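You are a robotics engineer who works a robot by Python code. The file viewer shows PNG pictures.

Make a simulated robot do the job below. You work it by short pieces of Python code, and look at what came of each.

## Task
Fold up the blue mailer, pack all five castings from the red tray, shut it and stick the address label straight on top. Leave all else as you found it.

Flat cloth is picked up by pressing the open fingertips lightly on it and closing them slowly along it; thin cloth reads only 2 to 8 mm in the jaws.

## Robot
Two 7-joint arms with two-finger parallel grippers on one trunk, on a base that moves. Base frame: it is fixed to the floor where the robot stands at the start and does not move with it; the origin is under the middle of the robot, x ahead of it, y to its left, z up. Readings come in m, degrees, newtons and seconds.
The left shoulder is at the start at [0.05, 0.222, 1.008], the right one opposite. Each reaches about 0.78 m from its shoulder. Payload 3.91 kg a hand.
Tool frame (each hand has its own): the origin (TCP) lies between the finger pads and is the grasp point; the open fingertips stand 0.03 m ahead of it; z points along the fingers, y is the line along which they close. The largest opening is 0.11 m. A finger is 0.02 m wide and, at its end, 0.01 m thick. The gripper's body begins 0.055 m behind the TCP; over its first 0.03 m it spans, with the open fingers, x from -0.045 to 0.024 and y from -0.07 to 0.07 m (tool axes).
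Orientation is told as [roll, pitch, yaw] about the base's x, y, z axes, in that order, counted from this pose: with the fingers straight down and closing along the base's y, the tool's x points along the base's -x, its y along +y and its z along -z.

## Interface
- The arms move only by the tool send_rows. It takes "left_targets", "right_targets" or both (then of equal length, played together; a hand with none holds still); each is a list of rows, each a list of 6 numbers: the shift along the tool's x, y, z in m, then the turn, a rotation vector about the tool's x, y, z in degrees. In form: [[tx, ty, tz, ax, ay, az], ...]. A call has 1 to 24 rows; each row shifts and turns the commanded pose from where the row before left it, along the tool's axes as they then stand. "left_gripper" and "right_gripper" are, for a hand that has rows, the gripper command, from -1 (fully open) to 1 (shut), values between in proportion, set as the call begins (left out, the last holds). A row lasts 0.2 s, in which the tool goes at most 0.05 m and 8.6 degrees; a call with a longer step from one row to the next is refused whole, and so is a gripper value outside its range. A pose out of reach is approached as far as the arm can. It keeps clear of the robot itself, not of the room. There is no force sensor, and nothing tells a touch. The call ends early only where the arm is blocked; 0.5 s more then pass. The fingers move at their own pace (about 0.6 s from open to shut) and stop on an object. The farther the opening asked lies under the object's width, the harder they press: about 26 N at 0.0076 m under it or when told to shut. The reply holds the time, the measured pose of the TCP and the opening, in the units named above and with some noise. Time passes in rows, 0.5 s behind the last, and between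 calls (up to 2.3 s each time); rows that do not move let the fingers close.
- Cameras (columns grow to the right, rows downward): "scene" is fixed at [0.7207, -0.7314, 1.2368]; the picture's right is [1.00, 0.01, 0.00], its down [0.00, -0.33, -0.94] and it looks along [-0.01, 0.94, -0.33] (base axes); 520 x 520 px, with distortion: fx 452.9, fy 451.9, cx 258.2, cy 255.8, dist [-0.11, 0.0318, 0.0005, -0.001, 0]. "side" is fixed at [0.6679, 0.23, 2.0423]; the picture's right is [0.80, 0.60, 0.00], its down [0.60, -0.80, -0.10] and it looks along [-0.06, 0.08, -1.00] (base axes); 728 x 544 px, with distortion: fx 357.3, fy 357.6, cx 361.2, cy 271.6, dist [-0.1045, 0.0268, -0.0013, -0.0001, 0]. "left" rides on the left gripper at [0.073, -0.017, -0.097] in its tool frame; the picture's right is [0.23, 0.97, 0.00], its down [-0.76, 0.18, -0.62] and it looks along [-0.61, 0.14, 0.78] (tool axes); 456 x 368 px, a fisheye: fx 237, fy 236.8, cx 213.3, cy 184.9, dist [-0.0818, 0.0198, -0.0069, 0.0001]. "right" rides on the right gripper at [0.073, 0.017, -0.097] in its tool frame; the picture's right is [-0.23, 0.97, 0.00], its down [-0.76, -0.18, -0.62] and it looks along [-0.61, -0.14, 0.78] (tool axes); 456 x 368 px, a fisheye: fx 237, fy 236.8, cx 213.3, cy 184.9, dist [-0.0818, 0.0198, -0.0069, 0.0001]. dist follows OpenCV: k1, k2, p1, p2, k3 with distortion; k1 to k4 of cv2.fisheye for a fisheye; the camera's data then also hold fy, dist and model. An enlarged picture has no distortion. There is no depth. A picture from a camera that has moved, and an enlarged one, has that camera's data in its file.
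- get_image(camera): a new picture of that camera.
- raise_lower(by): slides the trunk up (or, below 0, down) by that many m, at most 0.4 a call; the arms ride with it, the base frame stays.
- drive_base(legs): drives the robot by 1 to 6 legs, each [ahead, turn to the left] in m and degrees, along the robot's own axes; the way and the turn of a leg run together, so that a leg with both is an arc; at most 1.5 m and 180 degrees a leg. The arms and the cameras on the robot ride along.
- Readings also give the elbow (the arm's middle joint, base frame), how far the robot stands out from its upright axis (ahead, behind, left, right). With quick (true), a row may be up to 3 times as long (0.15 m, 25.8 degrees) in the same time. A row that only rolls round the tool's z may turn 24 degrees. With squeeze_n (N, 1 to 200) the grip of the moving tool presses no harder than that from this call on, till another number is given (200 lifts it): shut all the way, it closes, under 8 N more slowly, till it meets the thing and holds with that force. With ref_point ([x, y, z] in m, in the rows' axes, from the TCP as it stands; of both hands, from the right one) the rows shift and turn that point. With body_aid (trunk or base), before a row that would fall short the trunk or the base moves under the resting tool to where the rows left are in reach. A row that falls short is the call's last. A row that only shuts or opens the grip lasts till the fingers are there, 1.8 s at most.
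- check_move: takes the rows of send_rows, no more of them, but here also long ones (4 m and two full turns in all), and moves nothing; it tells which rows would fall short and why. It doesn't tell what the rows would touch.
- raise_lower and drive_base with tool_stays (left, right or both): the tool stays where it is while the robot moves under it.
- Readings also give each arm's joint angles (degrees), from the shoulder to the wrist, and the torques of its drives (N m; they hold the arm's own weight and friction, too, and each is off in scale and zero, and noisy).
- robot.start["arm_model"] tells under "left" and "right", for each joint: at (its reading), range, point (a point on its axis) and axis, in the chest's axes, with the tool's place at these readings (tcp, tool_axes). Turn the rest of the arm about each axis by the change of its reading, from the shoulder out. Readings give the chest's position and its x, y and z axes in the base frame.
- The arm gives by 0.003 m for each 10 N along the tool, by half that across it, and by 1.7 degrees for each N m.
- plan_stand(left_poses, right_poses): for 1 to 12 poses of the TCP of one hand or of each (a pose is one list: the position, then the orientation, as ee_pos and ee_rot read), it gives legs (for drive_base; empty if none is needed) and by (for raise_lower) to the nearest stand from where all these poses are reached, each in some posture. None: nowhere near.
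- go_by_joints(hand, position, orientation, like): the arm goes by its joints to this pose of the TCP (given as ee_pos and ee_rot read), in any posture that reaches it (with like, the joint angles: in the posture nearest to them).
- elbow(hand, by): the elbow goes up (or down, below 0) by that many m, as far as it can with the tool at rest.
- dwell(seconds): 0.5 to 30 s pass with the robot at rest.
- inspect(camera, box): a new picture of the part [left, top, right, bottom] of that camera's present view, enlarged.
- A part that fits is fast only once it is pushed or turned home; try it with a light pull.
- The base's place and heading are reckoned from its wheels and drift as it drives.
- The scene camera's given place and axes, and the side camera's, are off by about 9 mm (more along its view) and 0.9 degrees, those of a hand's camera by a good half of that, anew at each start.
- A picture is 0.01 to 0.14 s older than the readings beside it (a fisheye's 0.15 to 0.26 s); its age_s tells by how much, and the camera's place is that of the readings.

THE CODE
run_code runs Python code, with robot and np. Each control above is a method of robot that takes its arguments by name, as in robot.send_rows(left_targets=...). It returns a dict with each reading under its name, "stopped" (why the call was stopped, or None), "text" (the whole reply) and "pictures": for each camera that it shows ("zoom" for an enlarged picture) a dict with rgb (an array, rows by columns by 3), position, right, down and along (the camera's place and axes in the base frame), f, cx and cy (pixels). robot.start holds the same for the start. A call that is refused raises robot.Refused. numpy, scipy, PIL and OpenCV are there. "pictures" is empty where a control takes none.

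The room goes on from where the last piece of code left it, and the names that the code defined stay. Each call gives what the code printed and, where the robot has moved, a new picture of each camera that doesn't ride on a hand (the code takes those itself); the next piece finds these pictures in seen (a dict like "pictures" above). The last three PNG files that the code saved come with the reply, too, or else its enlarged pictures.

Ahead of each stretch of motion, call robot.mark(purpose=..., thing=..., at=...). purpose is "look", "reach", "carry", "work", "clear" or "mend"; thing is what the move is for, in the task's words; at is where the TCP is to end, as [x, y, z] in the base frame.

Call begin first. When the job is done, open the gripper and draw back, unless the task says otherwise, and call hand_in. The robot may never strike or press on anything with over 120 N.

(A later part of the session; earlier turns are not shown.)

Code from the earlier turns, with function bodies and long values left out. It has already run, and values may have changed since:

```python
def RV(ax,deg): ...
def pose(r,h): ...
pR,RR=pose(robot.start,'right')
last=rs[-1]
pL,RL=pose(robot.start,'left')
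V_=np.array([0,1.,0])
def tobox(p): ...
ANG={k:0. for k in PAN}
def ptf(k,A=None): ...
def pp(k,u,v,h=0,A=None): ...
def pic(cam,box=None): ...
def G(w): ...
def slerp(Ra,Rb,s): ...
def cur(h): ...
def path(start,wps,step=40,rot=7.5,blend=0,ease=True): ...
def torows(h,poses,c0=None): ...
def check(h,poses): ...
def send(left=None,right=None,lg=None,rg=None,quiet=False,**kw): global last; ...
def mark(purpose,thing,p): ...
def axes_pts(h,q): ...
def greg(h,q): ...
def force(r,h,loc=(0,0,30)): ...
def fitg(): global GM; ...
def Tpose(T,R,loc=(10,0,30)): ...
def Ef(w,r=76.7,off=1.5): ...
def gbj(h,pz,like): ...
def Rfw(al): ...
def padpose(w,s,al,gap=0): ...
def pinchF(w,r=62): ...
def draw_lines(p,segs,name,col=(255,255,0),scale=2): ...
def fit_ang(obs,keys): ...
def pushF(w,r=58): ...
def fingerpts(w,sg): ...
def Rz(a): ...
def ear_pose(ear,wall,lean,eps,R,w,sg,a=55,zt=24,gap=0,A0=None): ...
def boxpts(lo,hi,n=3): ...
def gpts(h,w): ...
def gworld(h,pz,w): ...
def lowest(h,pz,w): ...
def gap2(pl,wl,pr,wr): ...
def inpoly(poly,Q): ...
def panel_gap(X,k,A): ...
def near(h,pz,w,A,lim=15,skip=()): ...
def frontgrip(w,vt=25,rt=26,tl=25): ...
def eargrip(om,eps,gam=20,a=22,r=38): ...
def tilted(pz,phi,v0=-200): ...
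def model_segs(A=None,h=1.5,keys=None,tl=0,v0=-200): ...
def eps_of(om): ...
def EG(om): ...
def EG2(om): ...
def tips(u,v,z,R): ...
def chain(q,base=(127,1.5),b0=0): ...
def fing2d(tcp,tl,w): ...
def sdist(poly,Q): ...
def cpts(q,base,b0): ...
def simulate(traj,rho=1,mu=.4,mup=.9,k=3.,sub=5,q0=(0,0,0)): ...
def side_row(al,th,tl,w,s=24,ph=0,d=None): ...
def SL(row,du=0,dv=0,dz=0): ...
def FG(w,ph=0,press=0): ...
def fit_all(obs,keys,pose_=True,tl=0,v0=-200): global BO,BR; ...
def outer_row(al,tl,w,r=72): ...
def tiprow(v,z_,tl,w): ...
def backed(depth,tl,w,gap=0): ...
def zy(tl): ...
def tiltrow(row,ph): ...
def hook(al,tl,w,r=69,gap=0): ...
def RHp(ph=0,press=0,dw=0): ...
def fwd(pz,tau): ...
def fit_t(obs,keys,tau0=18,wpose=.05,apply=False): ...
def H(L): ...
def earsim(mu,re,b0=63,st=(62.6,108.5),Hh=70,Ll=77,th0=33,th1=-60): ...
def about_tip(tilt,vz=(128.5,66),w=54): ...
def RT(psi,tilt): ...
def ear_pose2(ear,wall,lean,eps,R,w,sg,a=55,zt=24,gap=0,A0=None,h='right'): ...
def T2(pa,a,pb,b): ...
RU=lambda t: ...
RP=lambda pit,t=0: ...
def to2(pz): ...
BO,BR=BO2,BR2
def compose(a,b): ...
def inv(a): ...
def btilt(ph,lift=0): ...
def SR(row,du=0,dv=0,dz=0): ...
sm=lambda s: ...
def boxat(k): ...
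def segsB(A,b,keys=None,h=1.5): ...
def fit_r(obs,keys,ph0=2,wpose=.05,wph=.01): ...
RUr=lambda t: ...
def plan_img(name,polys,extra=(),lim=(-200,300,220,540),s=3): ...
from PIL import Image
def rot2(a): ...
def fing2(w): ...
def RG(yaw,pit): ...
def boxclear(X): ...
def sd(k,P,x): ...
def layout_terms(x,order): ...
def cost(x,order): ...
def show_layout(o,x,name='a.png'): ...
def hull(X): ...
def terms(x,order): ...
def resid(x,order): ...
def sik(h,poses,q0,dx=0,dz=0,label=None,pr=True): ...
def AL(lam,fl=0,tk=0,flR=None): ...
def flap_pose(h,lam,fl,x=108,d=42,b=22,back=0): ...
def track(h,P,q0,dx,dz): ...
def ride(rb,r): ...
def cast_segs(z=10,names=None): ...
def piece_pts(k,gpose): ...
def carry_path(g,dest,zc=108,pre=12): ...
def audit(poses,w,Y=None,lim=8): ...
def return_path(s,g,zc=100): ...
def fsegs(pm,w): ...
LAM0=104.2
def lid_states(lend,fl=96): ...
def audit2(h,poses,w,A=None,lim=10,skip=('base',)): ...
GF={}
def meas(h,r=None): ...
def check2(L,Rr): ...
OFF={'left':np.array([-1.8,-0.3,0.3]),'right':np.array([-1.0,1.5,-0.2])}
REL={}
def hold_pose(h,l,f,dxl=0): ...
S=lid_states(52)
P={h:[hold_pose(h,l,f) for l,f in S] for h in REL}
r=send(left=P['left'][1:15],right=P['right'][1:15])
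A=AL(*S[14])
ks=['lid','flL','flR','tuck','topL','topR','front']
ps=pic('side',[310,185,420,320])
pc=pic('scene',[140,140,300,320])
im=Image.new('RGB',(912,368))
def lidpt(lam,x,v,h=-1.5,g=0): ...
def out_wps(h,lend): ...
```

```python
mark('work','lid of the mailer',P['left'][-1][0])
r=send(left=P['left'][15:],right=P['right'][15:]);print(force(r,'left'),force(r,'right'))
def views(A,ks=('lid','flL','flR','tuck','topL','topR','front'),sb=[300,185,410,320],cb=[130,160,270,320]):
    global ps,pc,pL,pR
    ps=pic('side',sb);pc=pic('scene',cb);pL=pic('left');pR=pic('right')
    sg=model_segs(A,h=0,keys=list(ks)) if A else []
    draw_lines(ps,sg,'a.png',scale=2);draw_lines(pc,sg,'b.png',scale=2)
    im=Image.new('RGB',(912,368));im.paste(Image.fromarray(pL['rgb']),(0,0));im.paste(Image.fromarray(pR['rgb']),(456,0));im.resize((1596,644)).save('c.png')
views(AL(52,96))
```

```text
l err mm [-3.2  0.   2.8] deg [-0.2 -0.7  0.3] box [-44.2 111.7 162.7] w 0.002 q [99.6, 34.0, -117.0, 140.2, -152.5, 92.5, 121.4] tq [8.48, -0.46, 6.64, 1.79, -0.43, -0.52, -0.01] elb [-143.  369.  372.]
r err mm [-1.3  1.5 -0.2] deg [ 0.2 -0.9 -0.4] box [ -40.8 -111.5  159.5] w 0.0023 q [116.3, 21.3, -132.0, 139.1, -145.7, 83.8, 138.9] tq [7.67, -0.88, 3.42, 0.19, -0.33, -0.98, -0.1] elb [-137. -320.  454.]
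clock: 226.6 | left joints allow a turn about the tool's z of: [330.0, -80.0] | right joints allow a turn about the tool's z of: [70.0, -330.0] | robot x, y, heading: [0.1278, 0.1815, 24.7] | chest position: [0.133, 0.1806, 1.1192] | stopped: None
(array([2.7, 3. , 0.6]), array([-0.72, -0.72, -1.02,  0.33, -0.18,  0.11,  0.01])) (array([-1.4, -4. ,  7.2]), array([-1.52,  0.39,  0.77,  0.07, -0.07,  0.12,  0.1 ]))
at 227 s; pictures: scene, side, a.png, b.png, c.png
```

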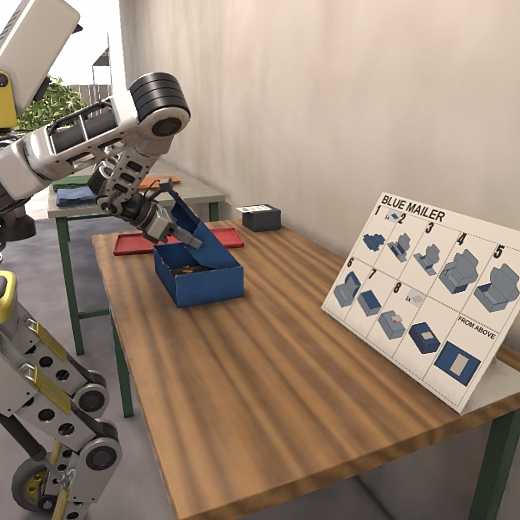

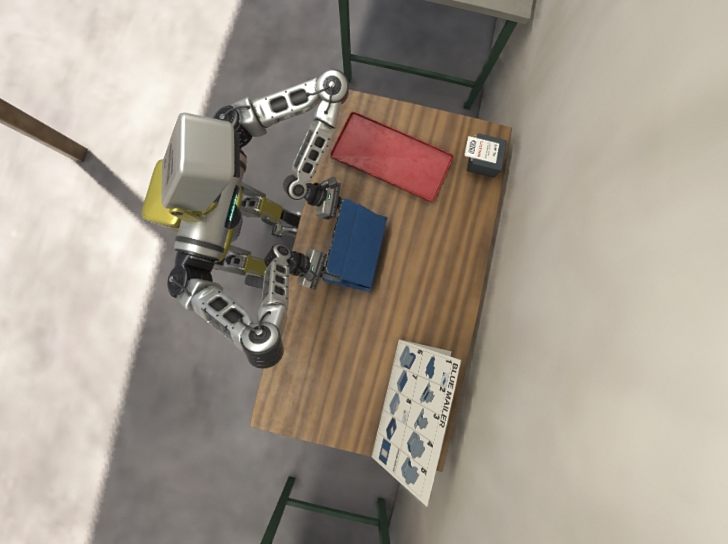

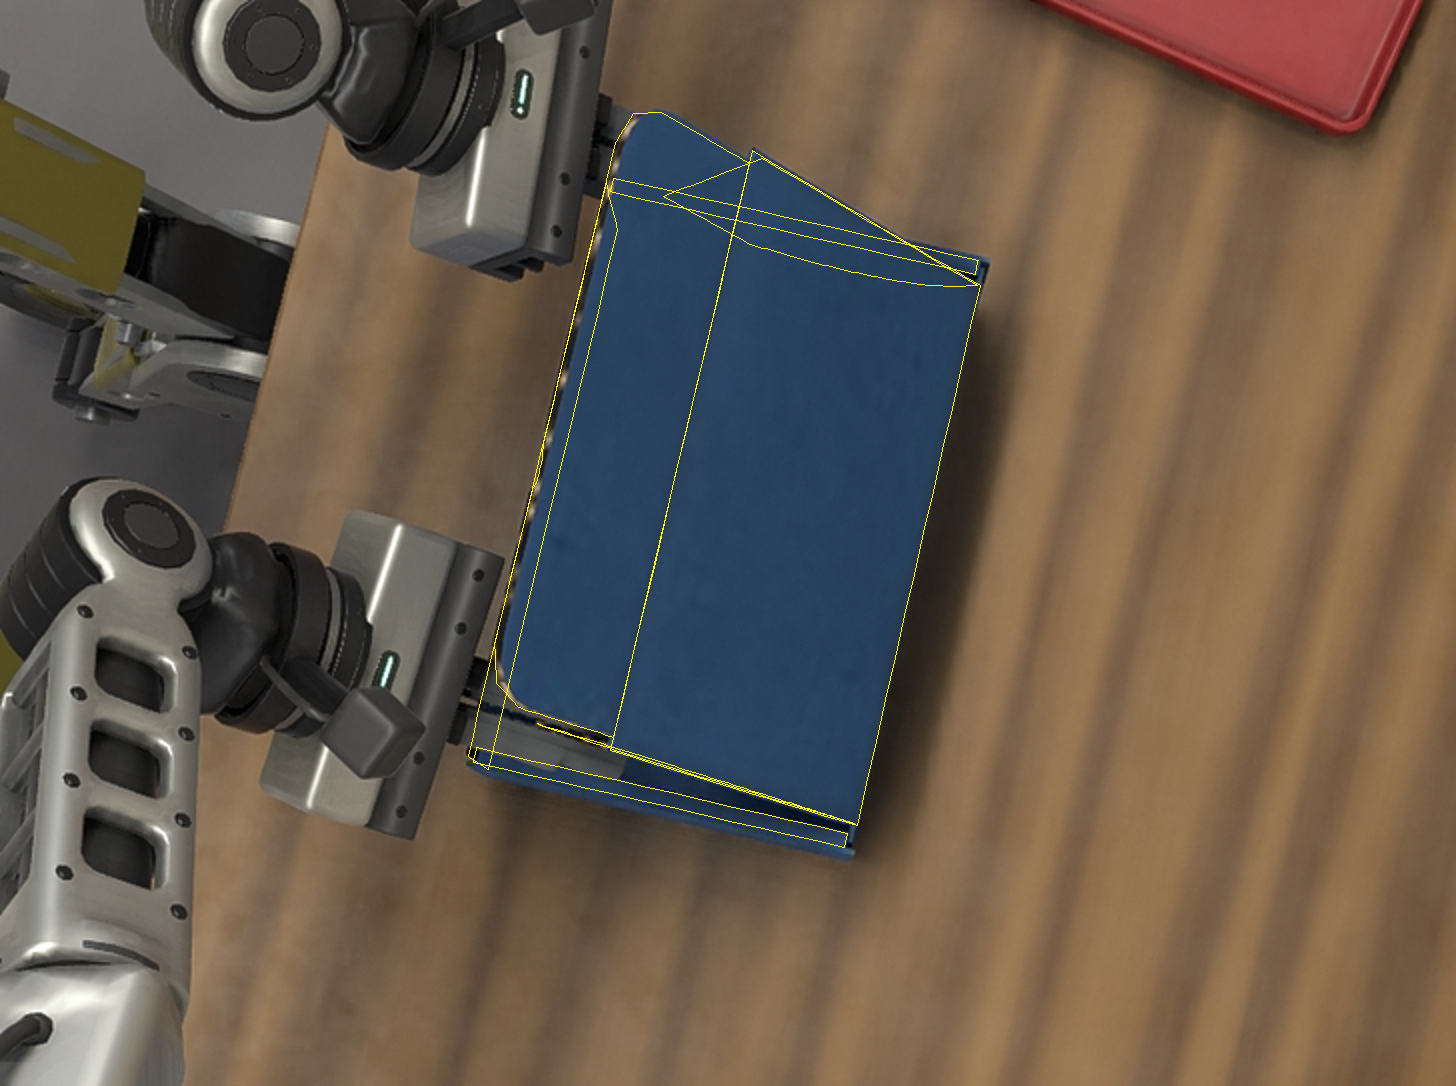

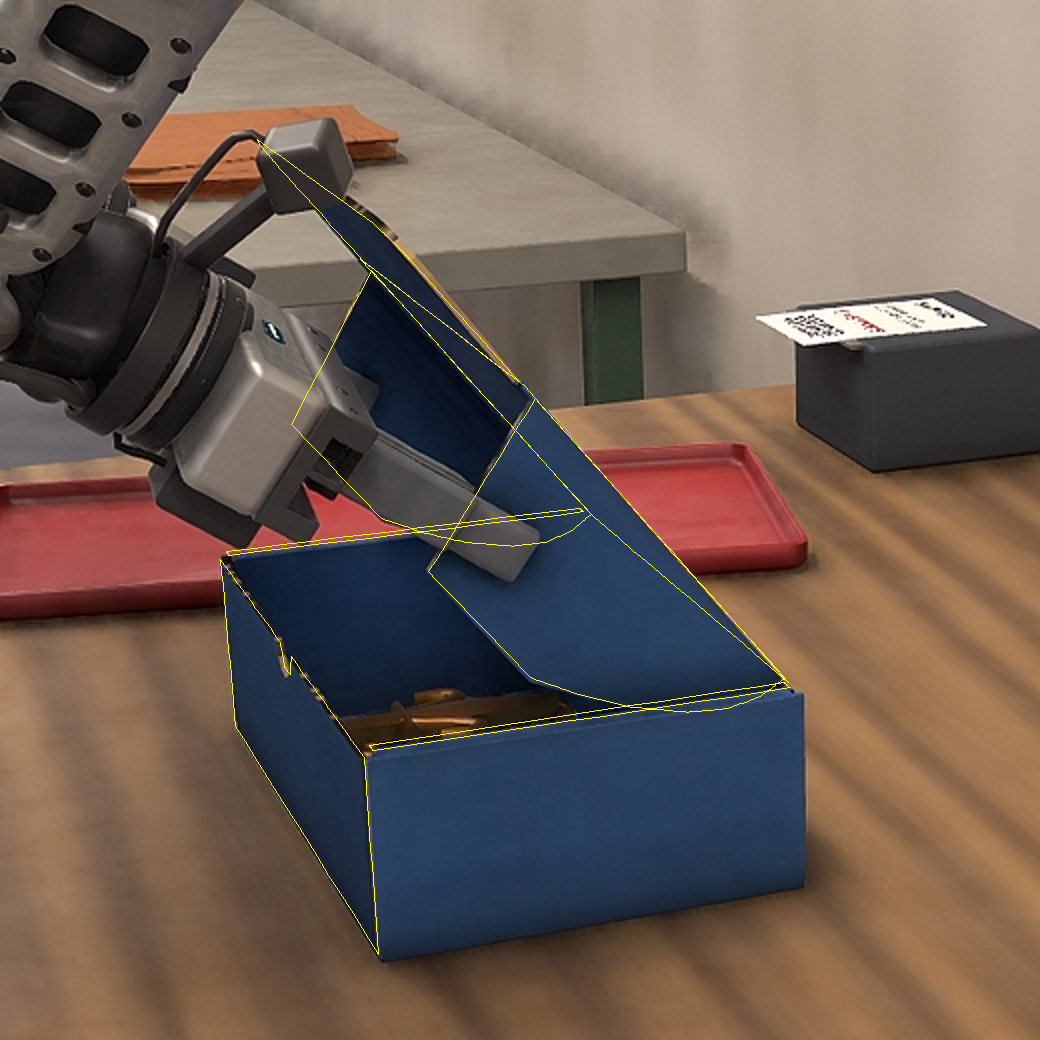

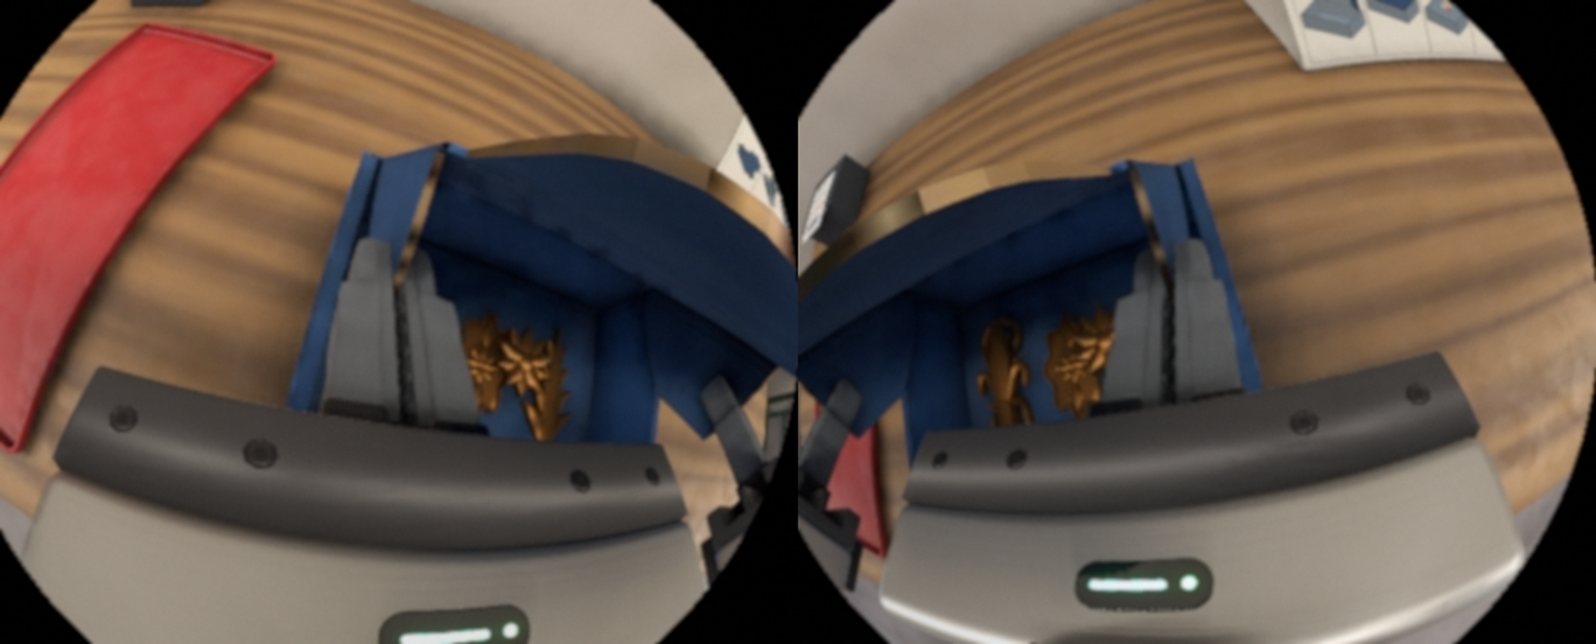

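```python
mark('clear','side flaps of the lid',P['left'][-1][0])
r=send(left=[P['left'][-1]]*2,right=[P['right'][-1]]*2,lg=G(22),rg=G(22))
views(AL(52,88.5))
```

```text
l err mm [-4.   0.1  1.3] deg [ 0.2  0.2 -0.3] box [-45.1 111.8 161.2] w 0.022 q [99.9, 34.2, -116.8, 140.2, -151.5, 91.9, 120.5] tq [8.98, 0.88, 6.51, 0.08, -0.54, -0.07, 0.02] elb [-143.  372.  374.]
r err mm [-1.8  1.7 -0.8] deg [-0.1 -0.2  0.2] box [ -41.4 -111.3  158.9] w 0.0223 q [116.3, 21.5, -132.3, 139.0, -145.8, 83.0, 138.2] tq [10.1, -0.11, 3.97, -0.33, -0.57, 0.25, -0.07] elb [-135. -322.  450.]
clock: 227.3 | left joints allow a turn about the tool's z of: [330.0, -80.0] | right joints allow a turn about the tool's z of: [70.0, -330.0] | robot x, y, heading: [0.1277, 0.1815, 24.7] | chest position: [0.133, 0.1807, 1.119] | stopped: None
at 227 s; pictures: scene, side, a.png, b.png, c.png
```

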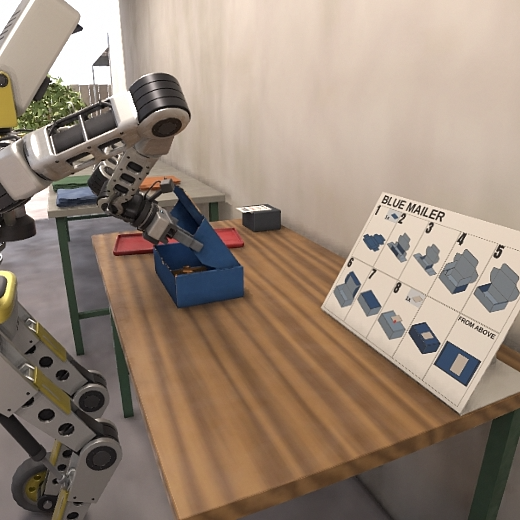

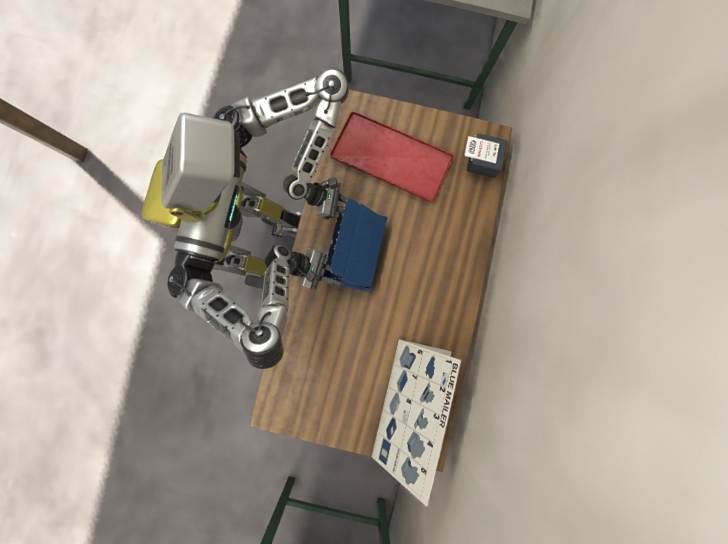

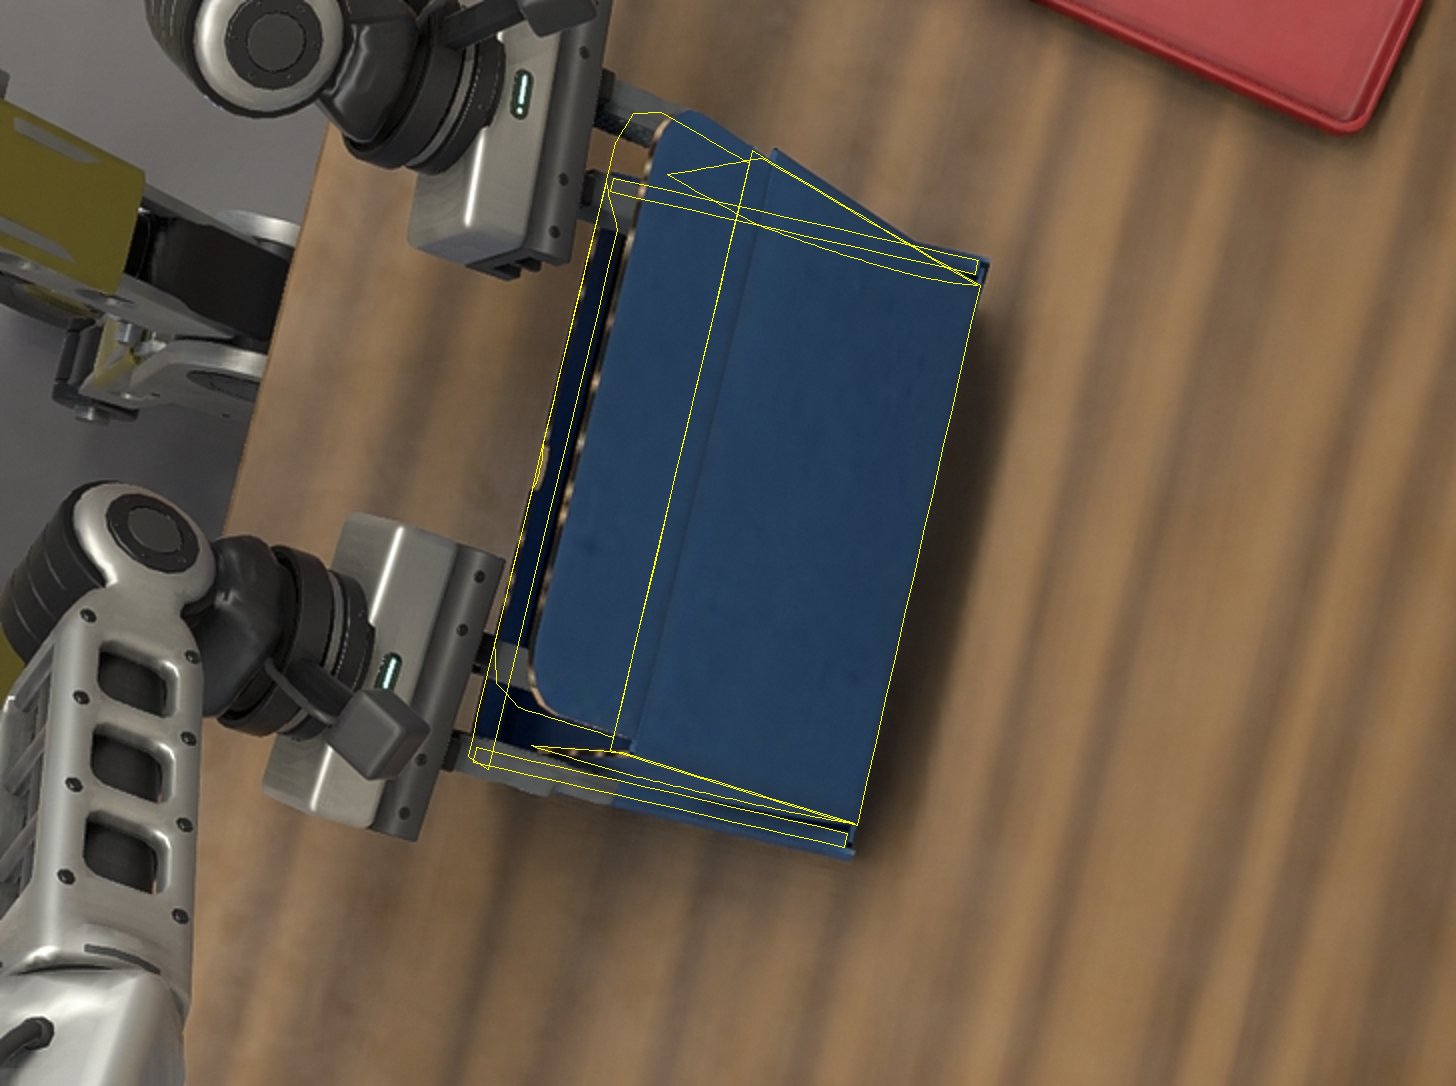

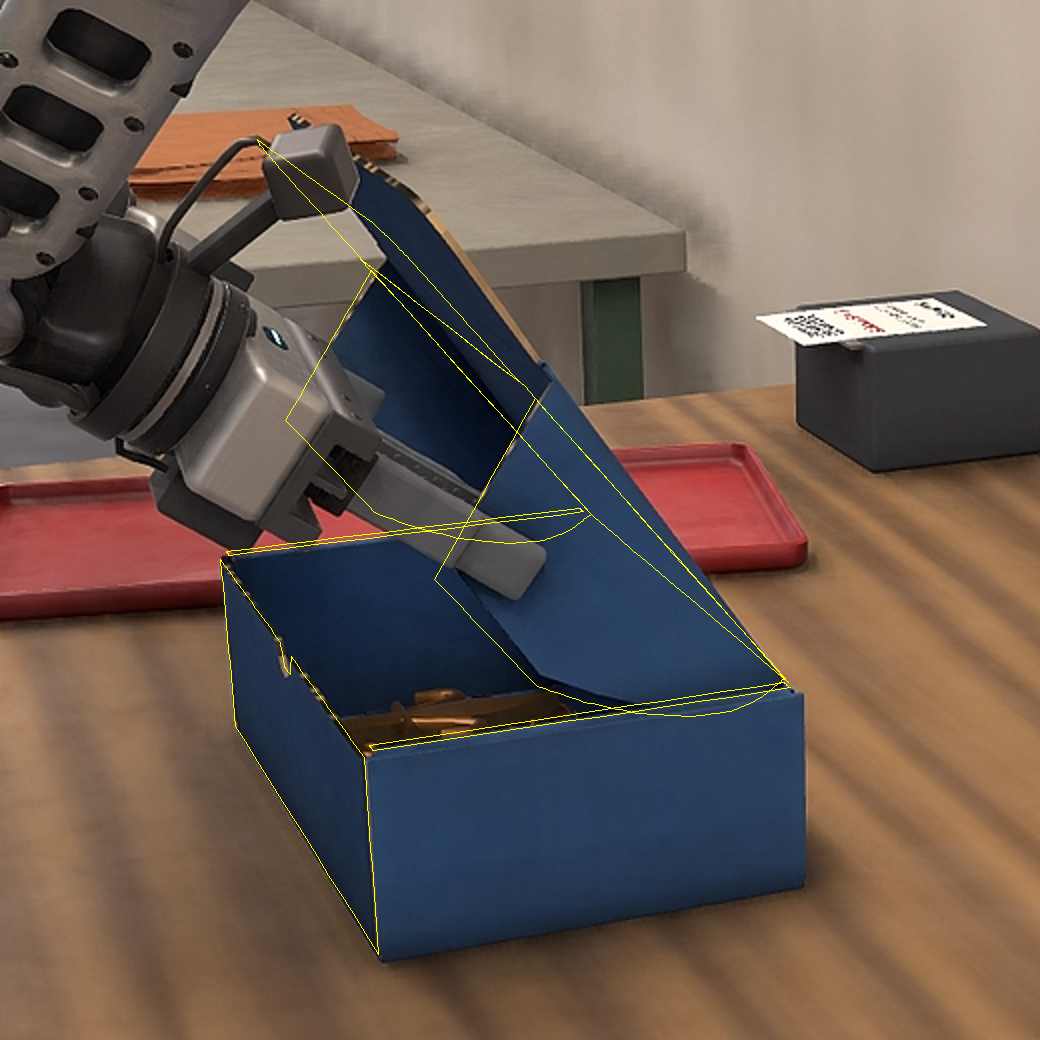

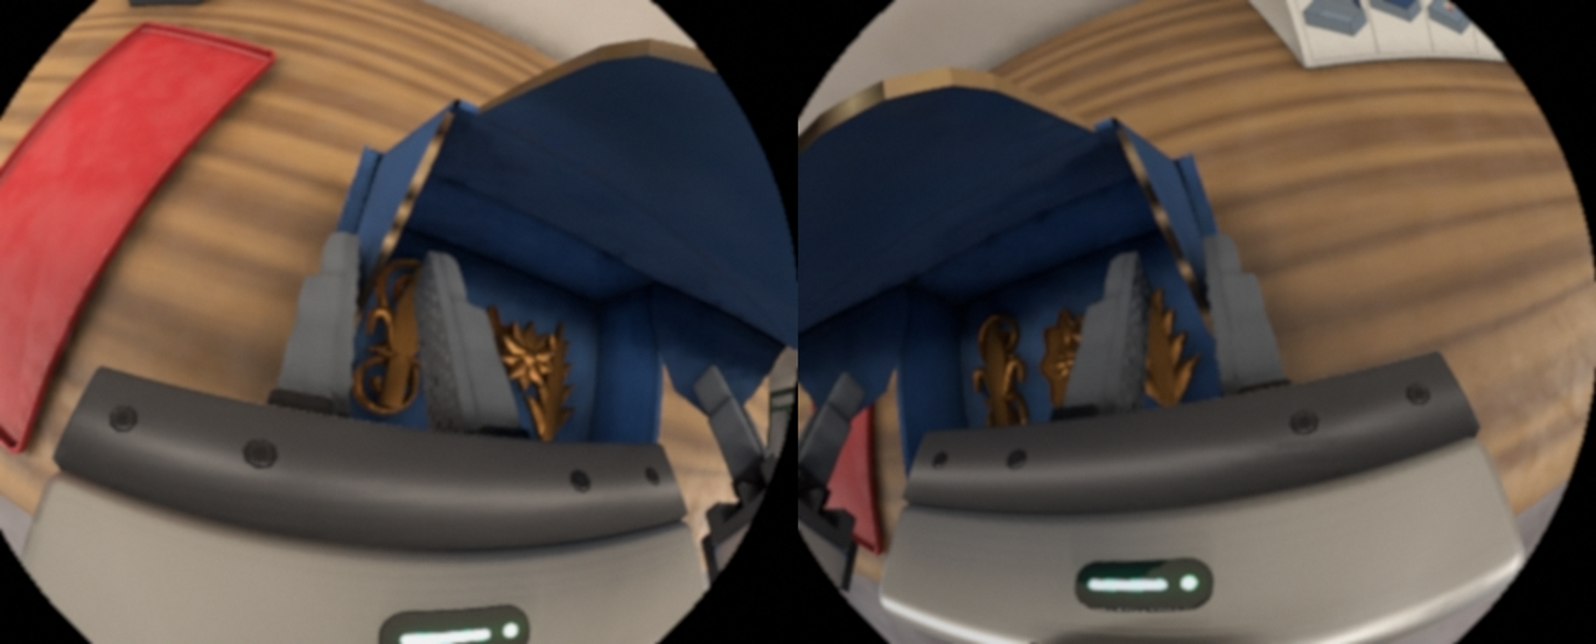

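```python
pc0,ps0=pc,ps
def edge_fit(pics,fun,x0,scale=None,pr=True):
    pass
pc1=pic('scene',[130,160,270,320]);ps1=pic('side',[300,185,410,320])
d=np.abs(pc1['rgb'].astype(int)-pc0['rgb'].astype(int)).mean(2);print('change',np.percentile(d,[50,99,99.9]))
pz=pic('scene',[165,205,255,280])
segs=model_segs(AL(55,87),h=-1.5,keys=['lid','flR','tuck'])+model_segs(ANG,h=-1.5,keys=['topR'])
draw_lines(pz,segs,'a.png',scale=2)
for h,n in(('left','b.png'),('right','c.png')):
    pz=pic(h,[150,40,300,200]);draw_lines(pz,model_segs(AL(55,87),h=-1.5,keys=['flL','flR','topL','topR']),n,scale=2)
```

```text
change [0.6667 2.6667 3.3333]
at 227 s; pictures: a.png, b.png, c.png
```

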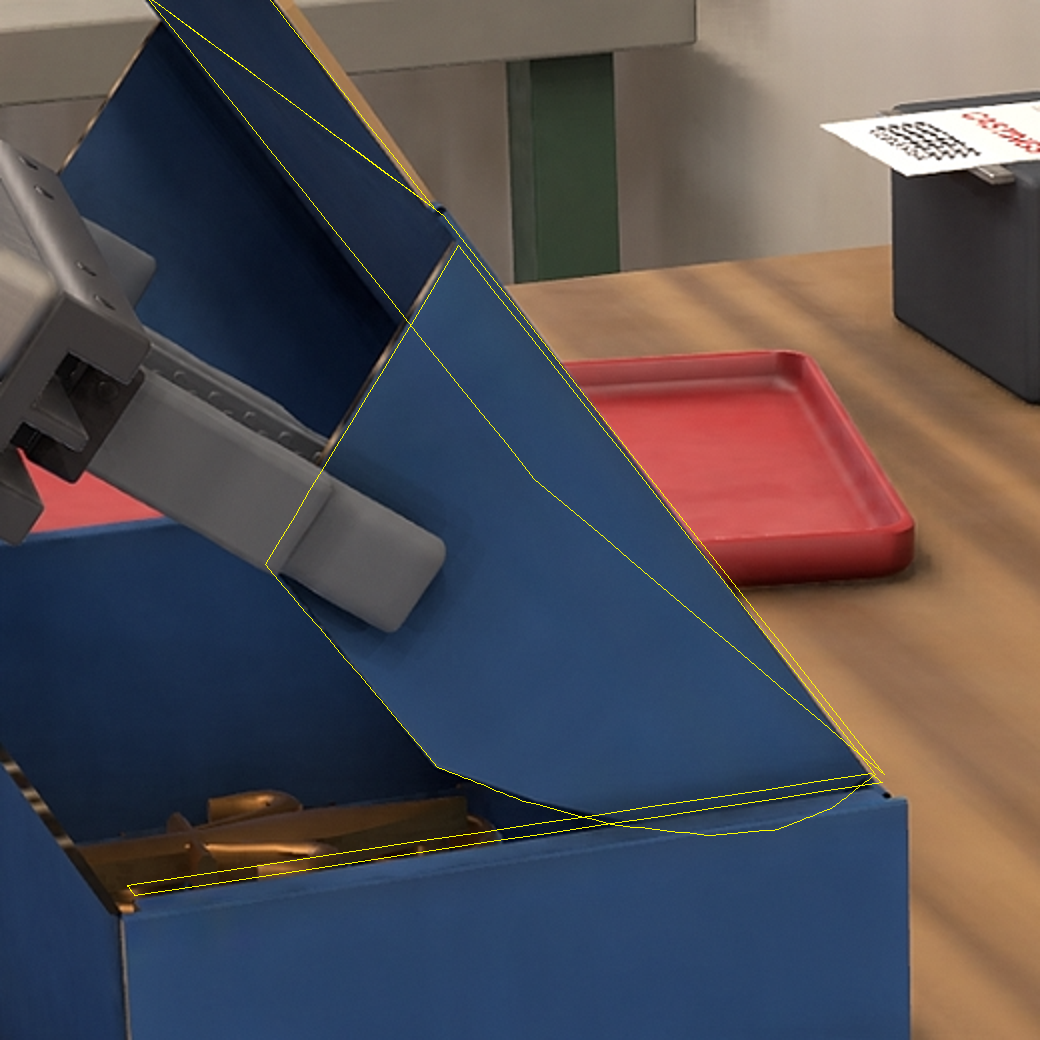

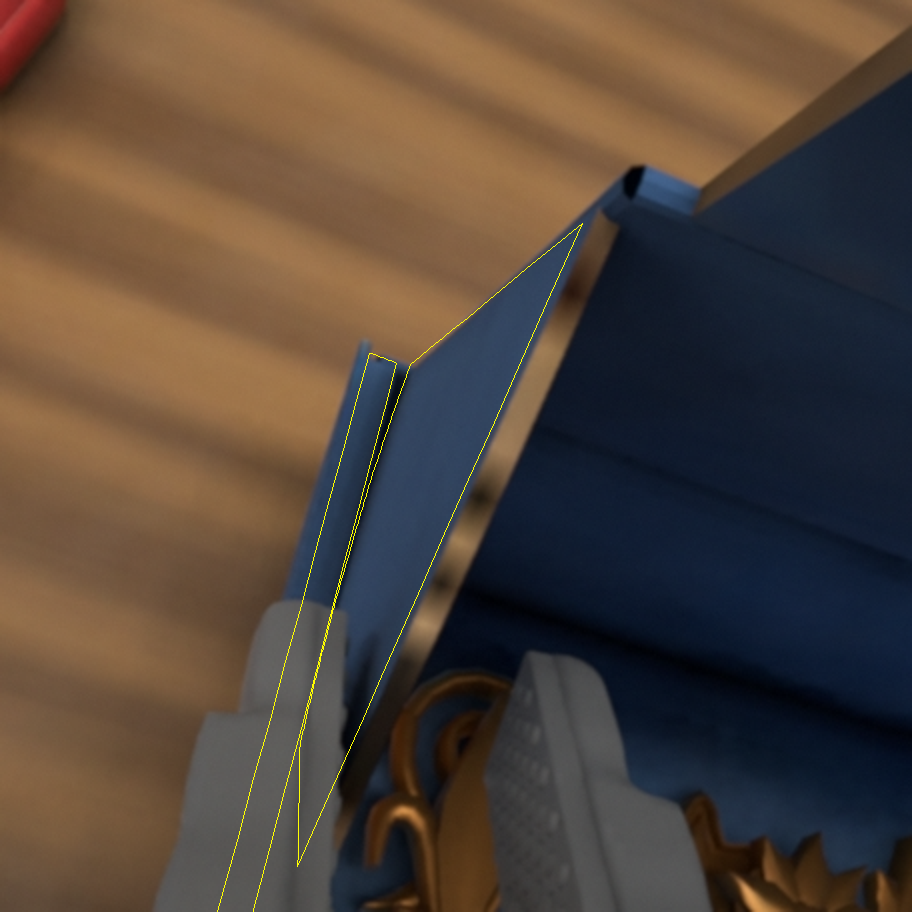

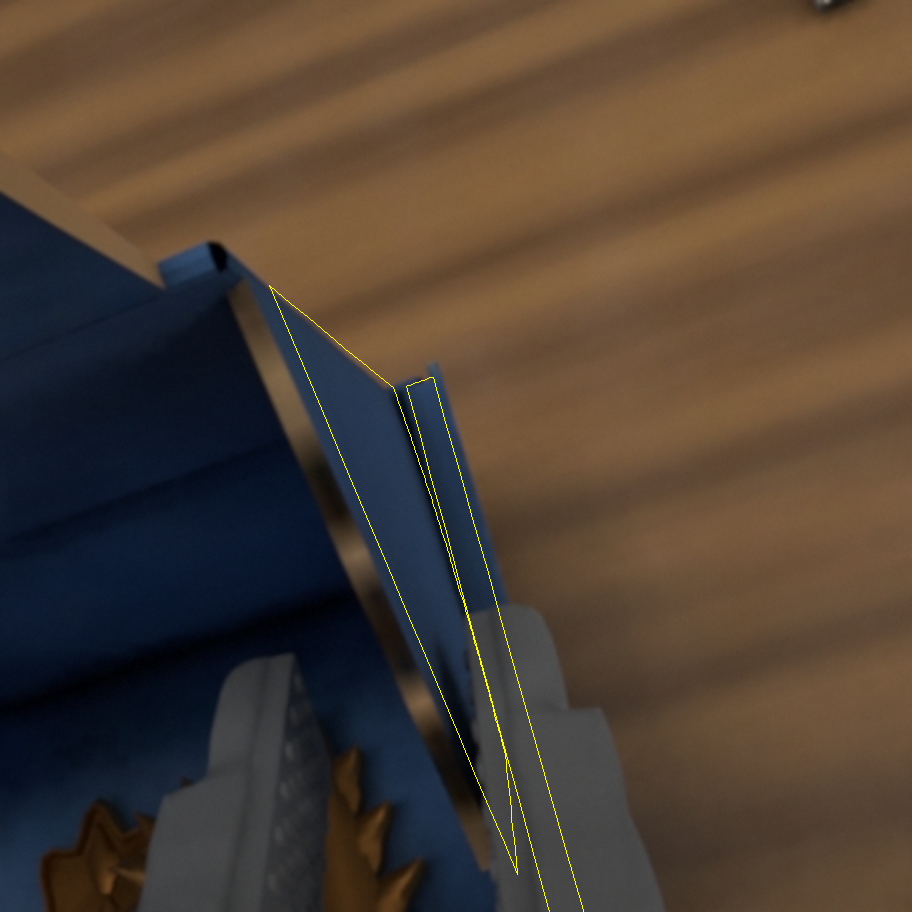

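```python
def tipcloud(w,rr=3.):
    # rounded fingertip corners as spheres: centres in tool frame
    return np.array([[x,s*(w/2+y),30-rr] for x in(-10+rr,10-rr) for s in(1,-1) for y in(rr,10-rr)]),rr
def touch_pose(pt,nrm,R,w,gap=0,v=None):
    C,rr=tipcloud(w);X=C@R.T;d=X@nrm;sel=d<d.min()+0.3
    c=X[sel].mean(0)-rr*nrm;p=np.array(pt,float)+gap*nrm-c
    if v is not None: p[1]=v-30*R[1,2]
    return p,R
def lid_n(lam,g=0):
    a=np.radians(lam-g);return np.array([np.sin(a),0,np.cos(a)])
def lidpt(lam,x,v,g=0):
    a=np.radians(lam);H_=np.array([82.2,v,79.2]);e=np.array([-np.cos(a),0,np.sin(a)])
    if x<=158.5: return H_+x*e+1.5*lid_n(lam)
    b=np.radians(lam-g);return H_+158.5*e+(x-158.5)*np.array([-np.cos(b),0,np.sin(b)])+1.5*lid_n(lam,g)
RV3=RG(0,4)
def press_pose(lam,gap=0,x=120,v=-70,R=None,w=22):
    p,R=touch_pose(lidpt(lam,x,v),lid_n(lam),RV3 if R is None else R,w,gap,v);return p-OFF['right'],R
s=cur('right');e55=np.array([-np.cos(np.radians(55)),0,np.sin(np.radians(55))])
a=(s[0]+e55*26+[0,-2,0],s[1]);ta=a[0]+30*a[1][:,2]
wps=[(a[0],a[1],13),tips(ta[0]+2,-146,ta[2]+14,slerp(s[1],RV3,.2)),tips(-8,-182,198,slerp(s[1],RV3,.6)),tips(36,-150,203,slerp(s[1],RV3,.95)),press_pose(55,20,v=-85),press_pose(55,7)+(16,),press_pose(55,0.5)+(8,)]
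pr=[s]+path(s,wps,step=34,blend=.5)
audit2('right',pr,24,AL(55,88.4),lim=12);check('right',pr)
print([np.round(a[0]+30*a[1][:,2]).astype(int).tolist() for a in pr])
```

```text
right 15 rows; near: {'fing-flR': (2, 3), 'body-tuck': (4, 5), 'fing-lid': (0, 14)}
check right every row is in reach
[[-15, -114, 142], [-19, -114, 147], [-26, -115, 157], [-29, -124, 167], [-27, -144, 177], [-21, -158, 184], [-14, -171, 191], [-4, -178, 198], [13, -167, 200], [30, -153, 202], [38, -128, 198], [40, -97, 191], [36, -79, 185], [29, -72, 180], [26, -72, 178]]
at 227 s; pictures: scene, side
```

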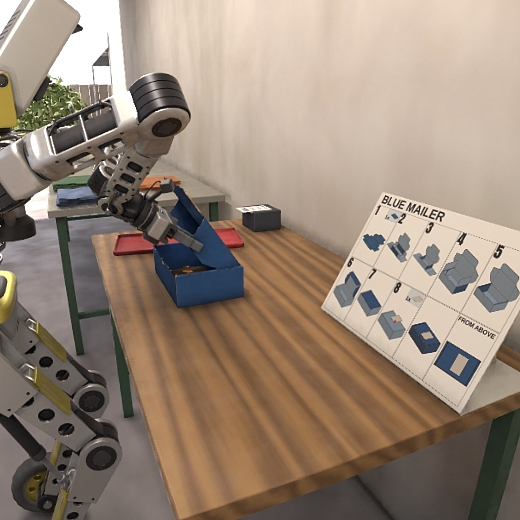

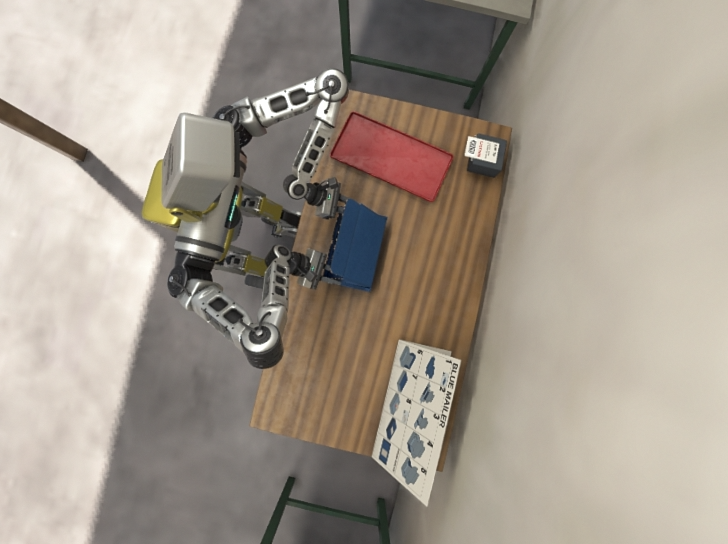

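```python
a=(s[0]+e55*29+[0,-2,0],s[1]);ta=a[0]+30*a[1][:,2]
wps=[(a[0],a[1],13),tips(ta[0]+1,-152,ta[2]+8,slerp(s[1],RV3,.1)),tips(-12,-188,192,slerp(s[1],RV3,.5)),tips(36,-158,203,slerp(s[1],RV3,.95)),press_pose(55,20,v=-85),press_pose(55,7)+(16,),press_pose(55,0.5)+(8,)]
pr=[s]+path(s,wps,step=34,blend=.5)
wv=audit2('right',pr,24,AL(55,88.4),lim=12);t=check2([cur('left')]*len(pr),pr)
if 'every row' in t:
    mark('reach','lid of the mailer',pr[-1][0])
    r=send(left=[cur('left')],right=pr,lg=1,rg=G(25));print(force(r,'right'))
    views(AL(55,92),cb=[130,140,290,320])
```

```text
right 16 rows; near: {'fing-flR': (4, 0), 'fing-lid': (0, 15)}
right hand would fall short: row 5 (row 5: joint 4 at its end (1 is at the shoulder); short by 0.01 m and 1.0 degrees; another posture of the arm reaches the last pose; with body_aid the robot looks for a place from which the rows are in reach)
at 227 s; pictures: scene, side
```

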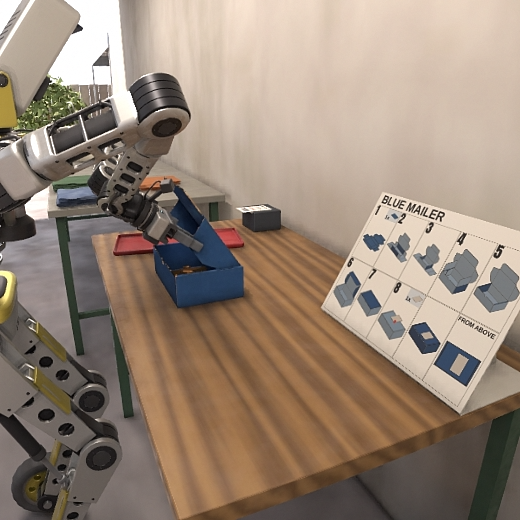

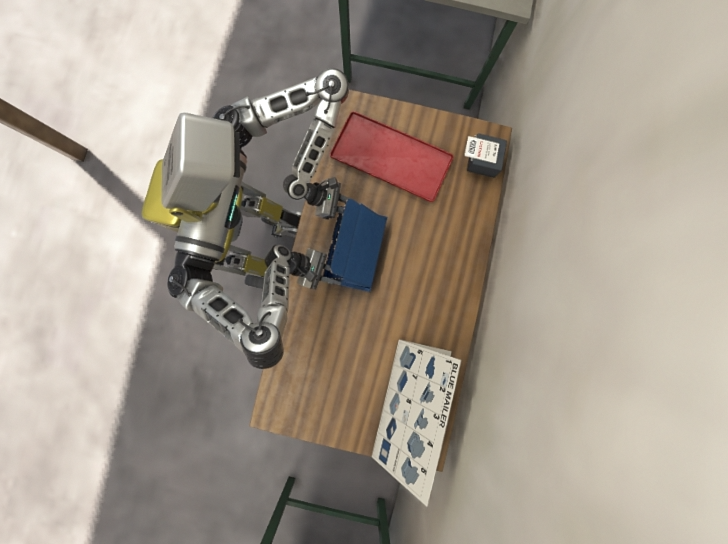

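```python
best=None
for du,dz_,f in((6,2,.2),(8,-2,.18),(12,0,.15),(4,0,.25),(10,4,.2)):
    a=(s[0]+e55*28+[0,-2,0],s[1]);ta=a[0]+30*a[1][:,2]
    wps=[(a[0],a[1],13),tips(ta[0]+du,-154,ta[2]+dz_,slerp(s[1],RV3,f)),tips(-4,-188,185,slerp(s[1],RV3,.55)),tips(36,-158,200,slerp(s[1],RV3,.95)),press_pose(55,20,v=-85),press_pose(55,7)+(16,),press_pose(55,0.5)+(8,)]
    pr=[s]+path(s,wps,step=34,blend=.5)
    wv=audit2('right',pr[:-2],25,AL(55,88.4),lim=14);t=check2([cur('left')]*len(pr),pr)
    sc=min(wv.get('body-tuck',(14,))[0],3*wv.get('fing-flR',(14,))[0])
    if 'every row' in t and(best is None or sc>best[0]): best=(sc,pr)
print(best and best[0])
if best and best[0]>=7:
    pr=best[1];mark('reach','lid of the mailer',pr[-1][0])
    r=send(left=[cur('left')],right=pr,lg=1,rg=G(25));print(force(r,'right'))
    views(AL(55,92),cb=[130,140,290,320])
```

```text
right 13 rows; near: {'fing-flR': (2, 3), 'body-tuck': (6, 5), 'fing-lid': (13, 12)}
every row is in reach
right 13 rows; near: {'fing-flR': (1, 3), 'body-tuck': (6, 5), 'fing-lid': (13, 12)}
every row is in reach
right 13 rows; near: {'fing-flR': (0, 3), 'body-tuck': (5, 5), 'fing-lid': (13, 12)}
every row is in reach
right 13 rows; near: {'fing-flR': (2, 4), 'body-tuck': (7, 5), 'fing-lid': (13, 12)}
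every row is in reach
right 13 rows; near: {'fing-flR': (2, 3), 'body-tuck': (5, 5), 'fing-lid': (13, 12)}
every row is in reach
6
at 227 s; pictures: scene, side
```

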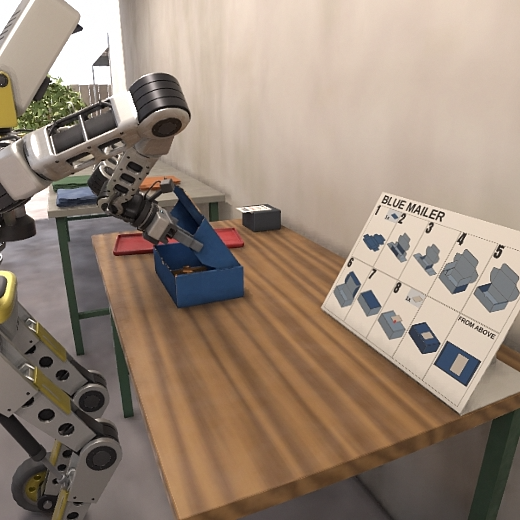

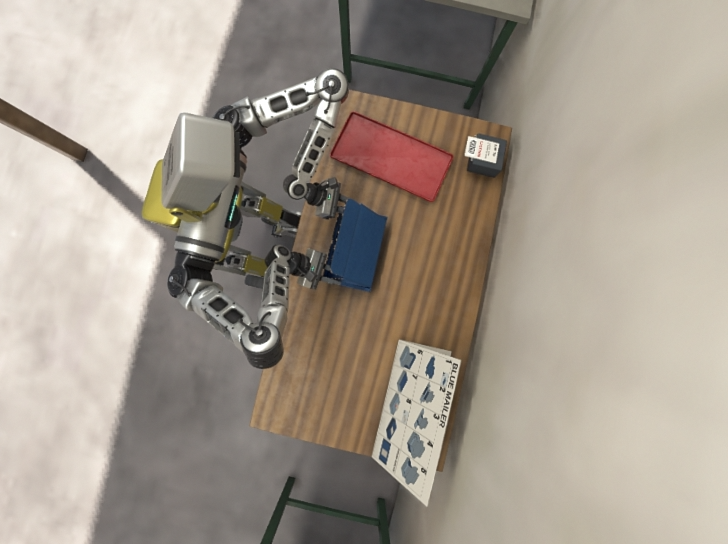

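```python
def swing(s,deg,back=100,sh=(0,0,0)):
    c=s[0]+s[1][:,2]*(30-back);Q=RV(V_,deg);return Q@(s[0]-c)+c+np.array(sh,float),Q@s[1]
print(np.round(swing(s,20)[1][:,2],2),np.round(s[1][:,2],2))
best=None
for deg,w_,dn in((20,8,0),(24,6,0),(18,10,6),(24,10,4)):
    a=swing(s,deg,sh=e55*w_+[0,-2,-dn])
    wps=[(a[0],a[1],13),(a[0]+[2,-40,0],a[1]),swing(a,8,0,(18,-76,22)),tips(34,-165,195,slerp(s[1],RV3,.95)),press_pose(55,20,v=-90),press_pose(55,7)+(16,),press_pose(55,0.5)+(8,)]
    pr=[s]+path(s,wps,step=34,blend=.5)
    wv=audit2('right',pr[4:-2],25,AL(55,88.4),lim=16);t=check2([cur('left')]*len(pr),pr)
    sc=min([v[0] for v in wv.values()],default=16)
    if 'every row' in t and(best is None or sc>best[0]): best=(sc,pr)
print(best and best[0])
if best and best[0]>=6:
    pr=best[1];mark('reach','lid of the mailer',pr[-1][0])
    r=send(left=[cur('left')],right=pr,lg=1,rg=G(25));print(force(r,'right'))
    views(AL(55,92),cb=[130,140,290,320])
```

```text
[ 0.56 -0.03 -0.83] [ 0.81 -0.03 -0.59]
right 9 rows; near: {'fing-flR': (-1, 0), 'body-tuck': (15, 3), 'fing-lid': (12, 8)}
every row is in reach
right 10 rows; near: {'fing-flR': (3, 1), 'body-tuck': (12, 4), 'fing-lid': (11, 9)}
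every row is in reach
right 9 rows; near: {'fing-flR': (1, 0), 'body-tuck': (13, 3), 'fing-lid': (12, 8)}
every row is in reach
right 10 rows; near: {'fing-flR': (4, 1), 'body-tuck': (12, 4), 'fing-lid': (11, 9)}
every row is in reach
4
at 227 s; pictures: scene, side
```

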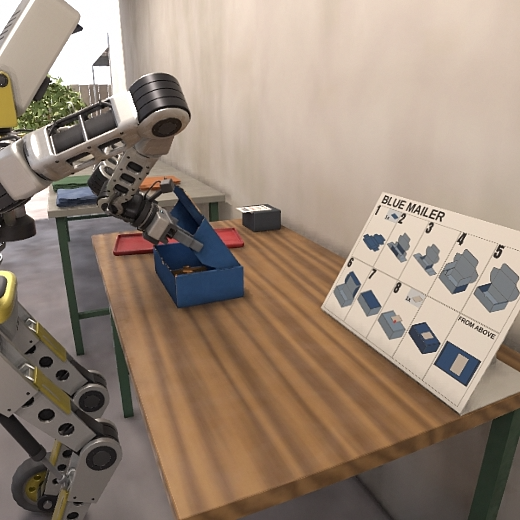

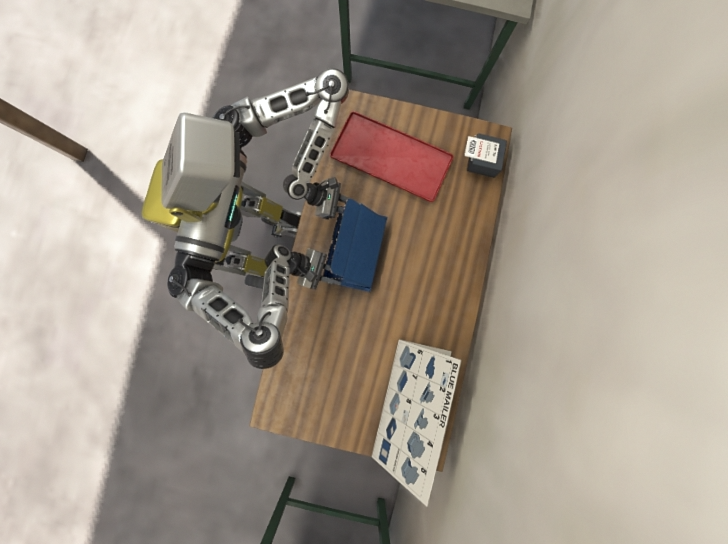

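```python
best=None
for deg,w_,dn in((27,13,6),(26,16,10),(30,14,4)):
    a=swing(s,deg,sh=e55*w_+[0,-2,-dn])
    wps=[(a[0],a[1],14),(a[0]+[0,-42,0],a[1]),swing(a,6,0,(22,-80,26)),tips(34,-165,195,slerp(s[1],RV3,.95)),press_pose(55,20,v=-90),press_pose(55,7)+(16,),press_pose(55,0.5)+(8,)]
    pr=[s]+path(s,wps,step=36,blend=.5)
    dense=[x for p_,q_ in zip(pr[4:-3],pr[5:-2]) for x in(p_,((p_[0]+q_[0])/2,slerp(p_[1],q_[1],.5)))]
    wv=audit2('right',dense,25,AL(55,88.4),lim=16);t=check2([cur('left')]*len(pr),pr)
    sc=min([v[0] for v in wv.values()],default=16)
    if 'every row' in t and(best is None or sc>best[0]): best=(sc,pr,(deg,w_,dn))
print(best and (best[0],best[2]))
if best and best[0]>=5:
    pr=best[1];mark('reach','lid of the mailer',pr[-1][0])
    r=send(left=[cur('left')],right=pr,lg=1,rg=G(25));print(force(r,'right'))
    views(AL(55,92),cb=[130,140,290,320])
```

```text
right 18 rows; near: {'fing-flR': (7, 1), 'cam-tuck': (15, 0), 'body-tuck': (13, 9), 'fing-lid': (15, 17)}
every row is in reach
right 18 rows; near: {'fing-flR': (8, 1), 'cam-tuck': (15, 0), 'body-tuck': (12, 9), 'fing-lid': (15, 17)}
every row is in reach
right 18 rows; near: {'fing-flR': (11, 1), 'cam-tuck': (14, 0), 'body-tuck': (11, 10), 'fing-lid': (15, 17)}
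every row is in reach
(11, (30, 14, 4))
l err mm [-4.4 -0.4  1.2] deg [ 0.4  0.1 -0.5] box [-45.5 111.3 161.1] w 0.0019 q [100.6, 34.0, -117.2, 140.5, -151.2, 91.7, 120.8] tq [8.95, 0.95, 6.05, -0.79, -0.88, 0.81, 0.15] elb [-143.  373.  376.]
r err mm [-0.3  1.8  1.5] deg [-0.1 -0.4 -0.2] box [ 23.3 -69.7 209.5] w 0.0255 q [116.3, 20.6, -113.6, 91.9, -69.4, 74.7, 64.8] tq [11.59, -0.49, 4.46, -0.36, 0.69, 0.32, -0.1] elb [-135. -315.  457.]
clock: 231.1 | left joints allow a turn about the tool's z of: [330.0, -80.0] | right joints allow a turn about the tool's z of: [120.0, -240.0] | robot x, y, heading: [0.1278, 0.1815, 24.7] | chest position: [0.1332, 0.1798, 1.1185] | stopped: None
(array([4.2, 0. , 3.9]), array([-1.13,  0.8 ,  1.2 , -0.75,  0.03,  0.04,  0.1 ]))
at 231 s; pictures: scene, side, a.png, b.png, c.png
```

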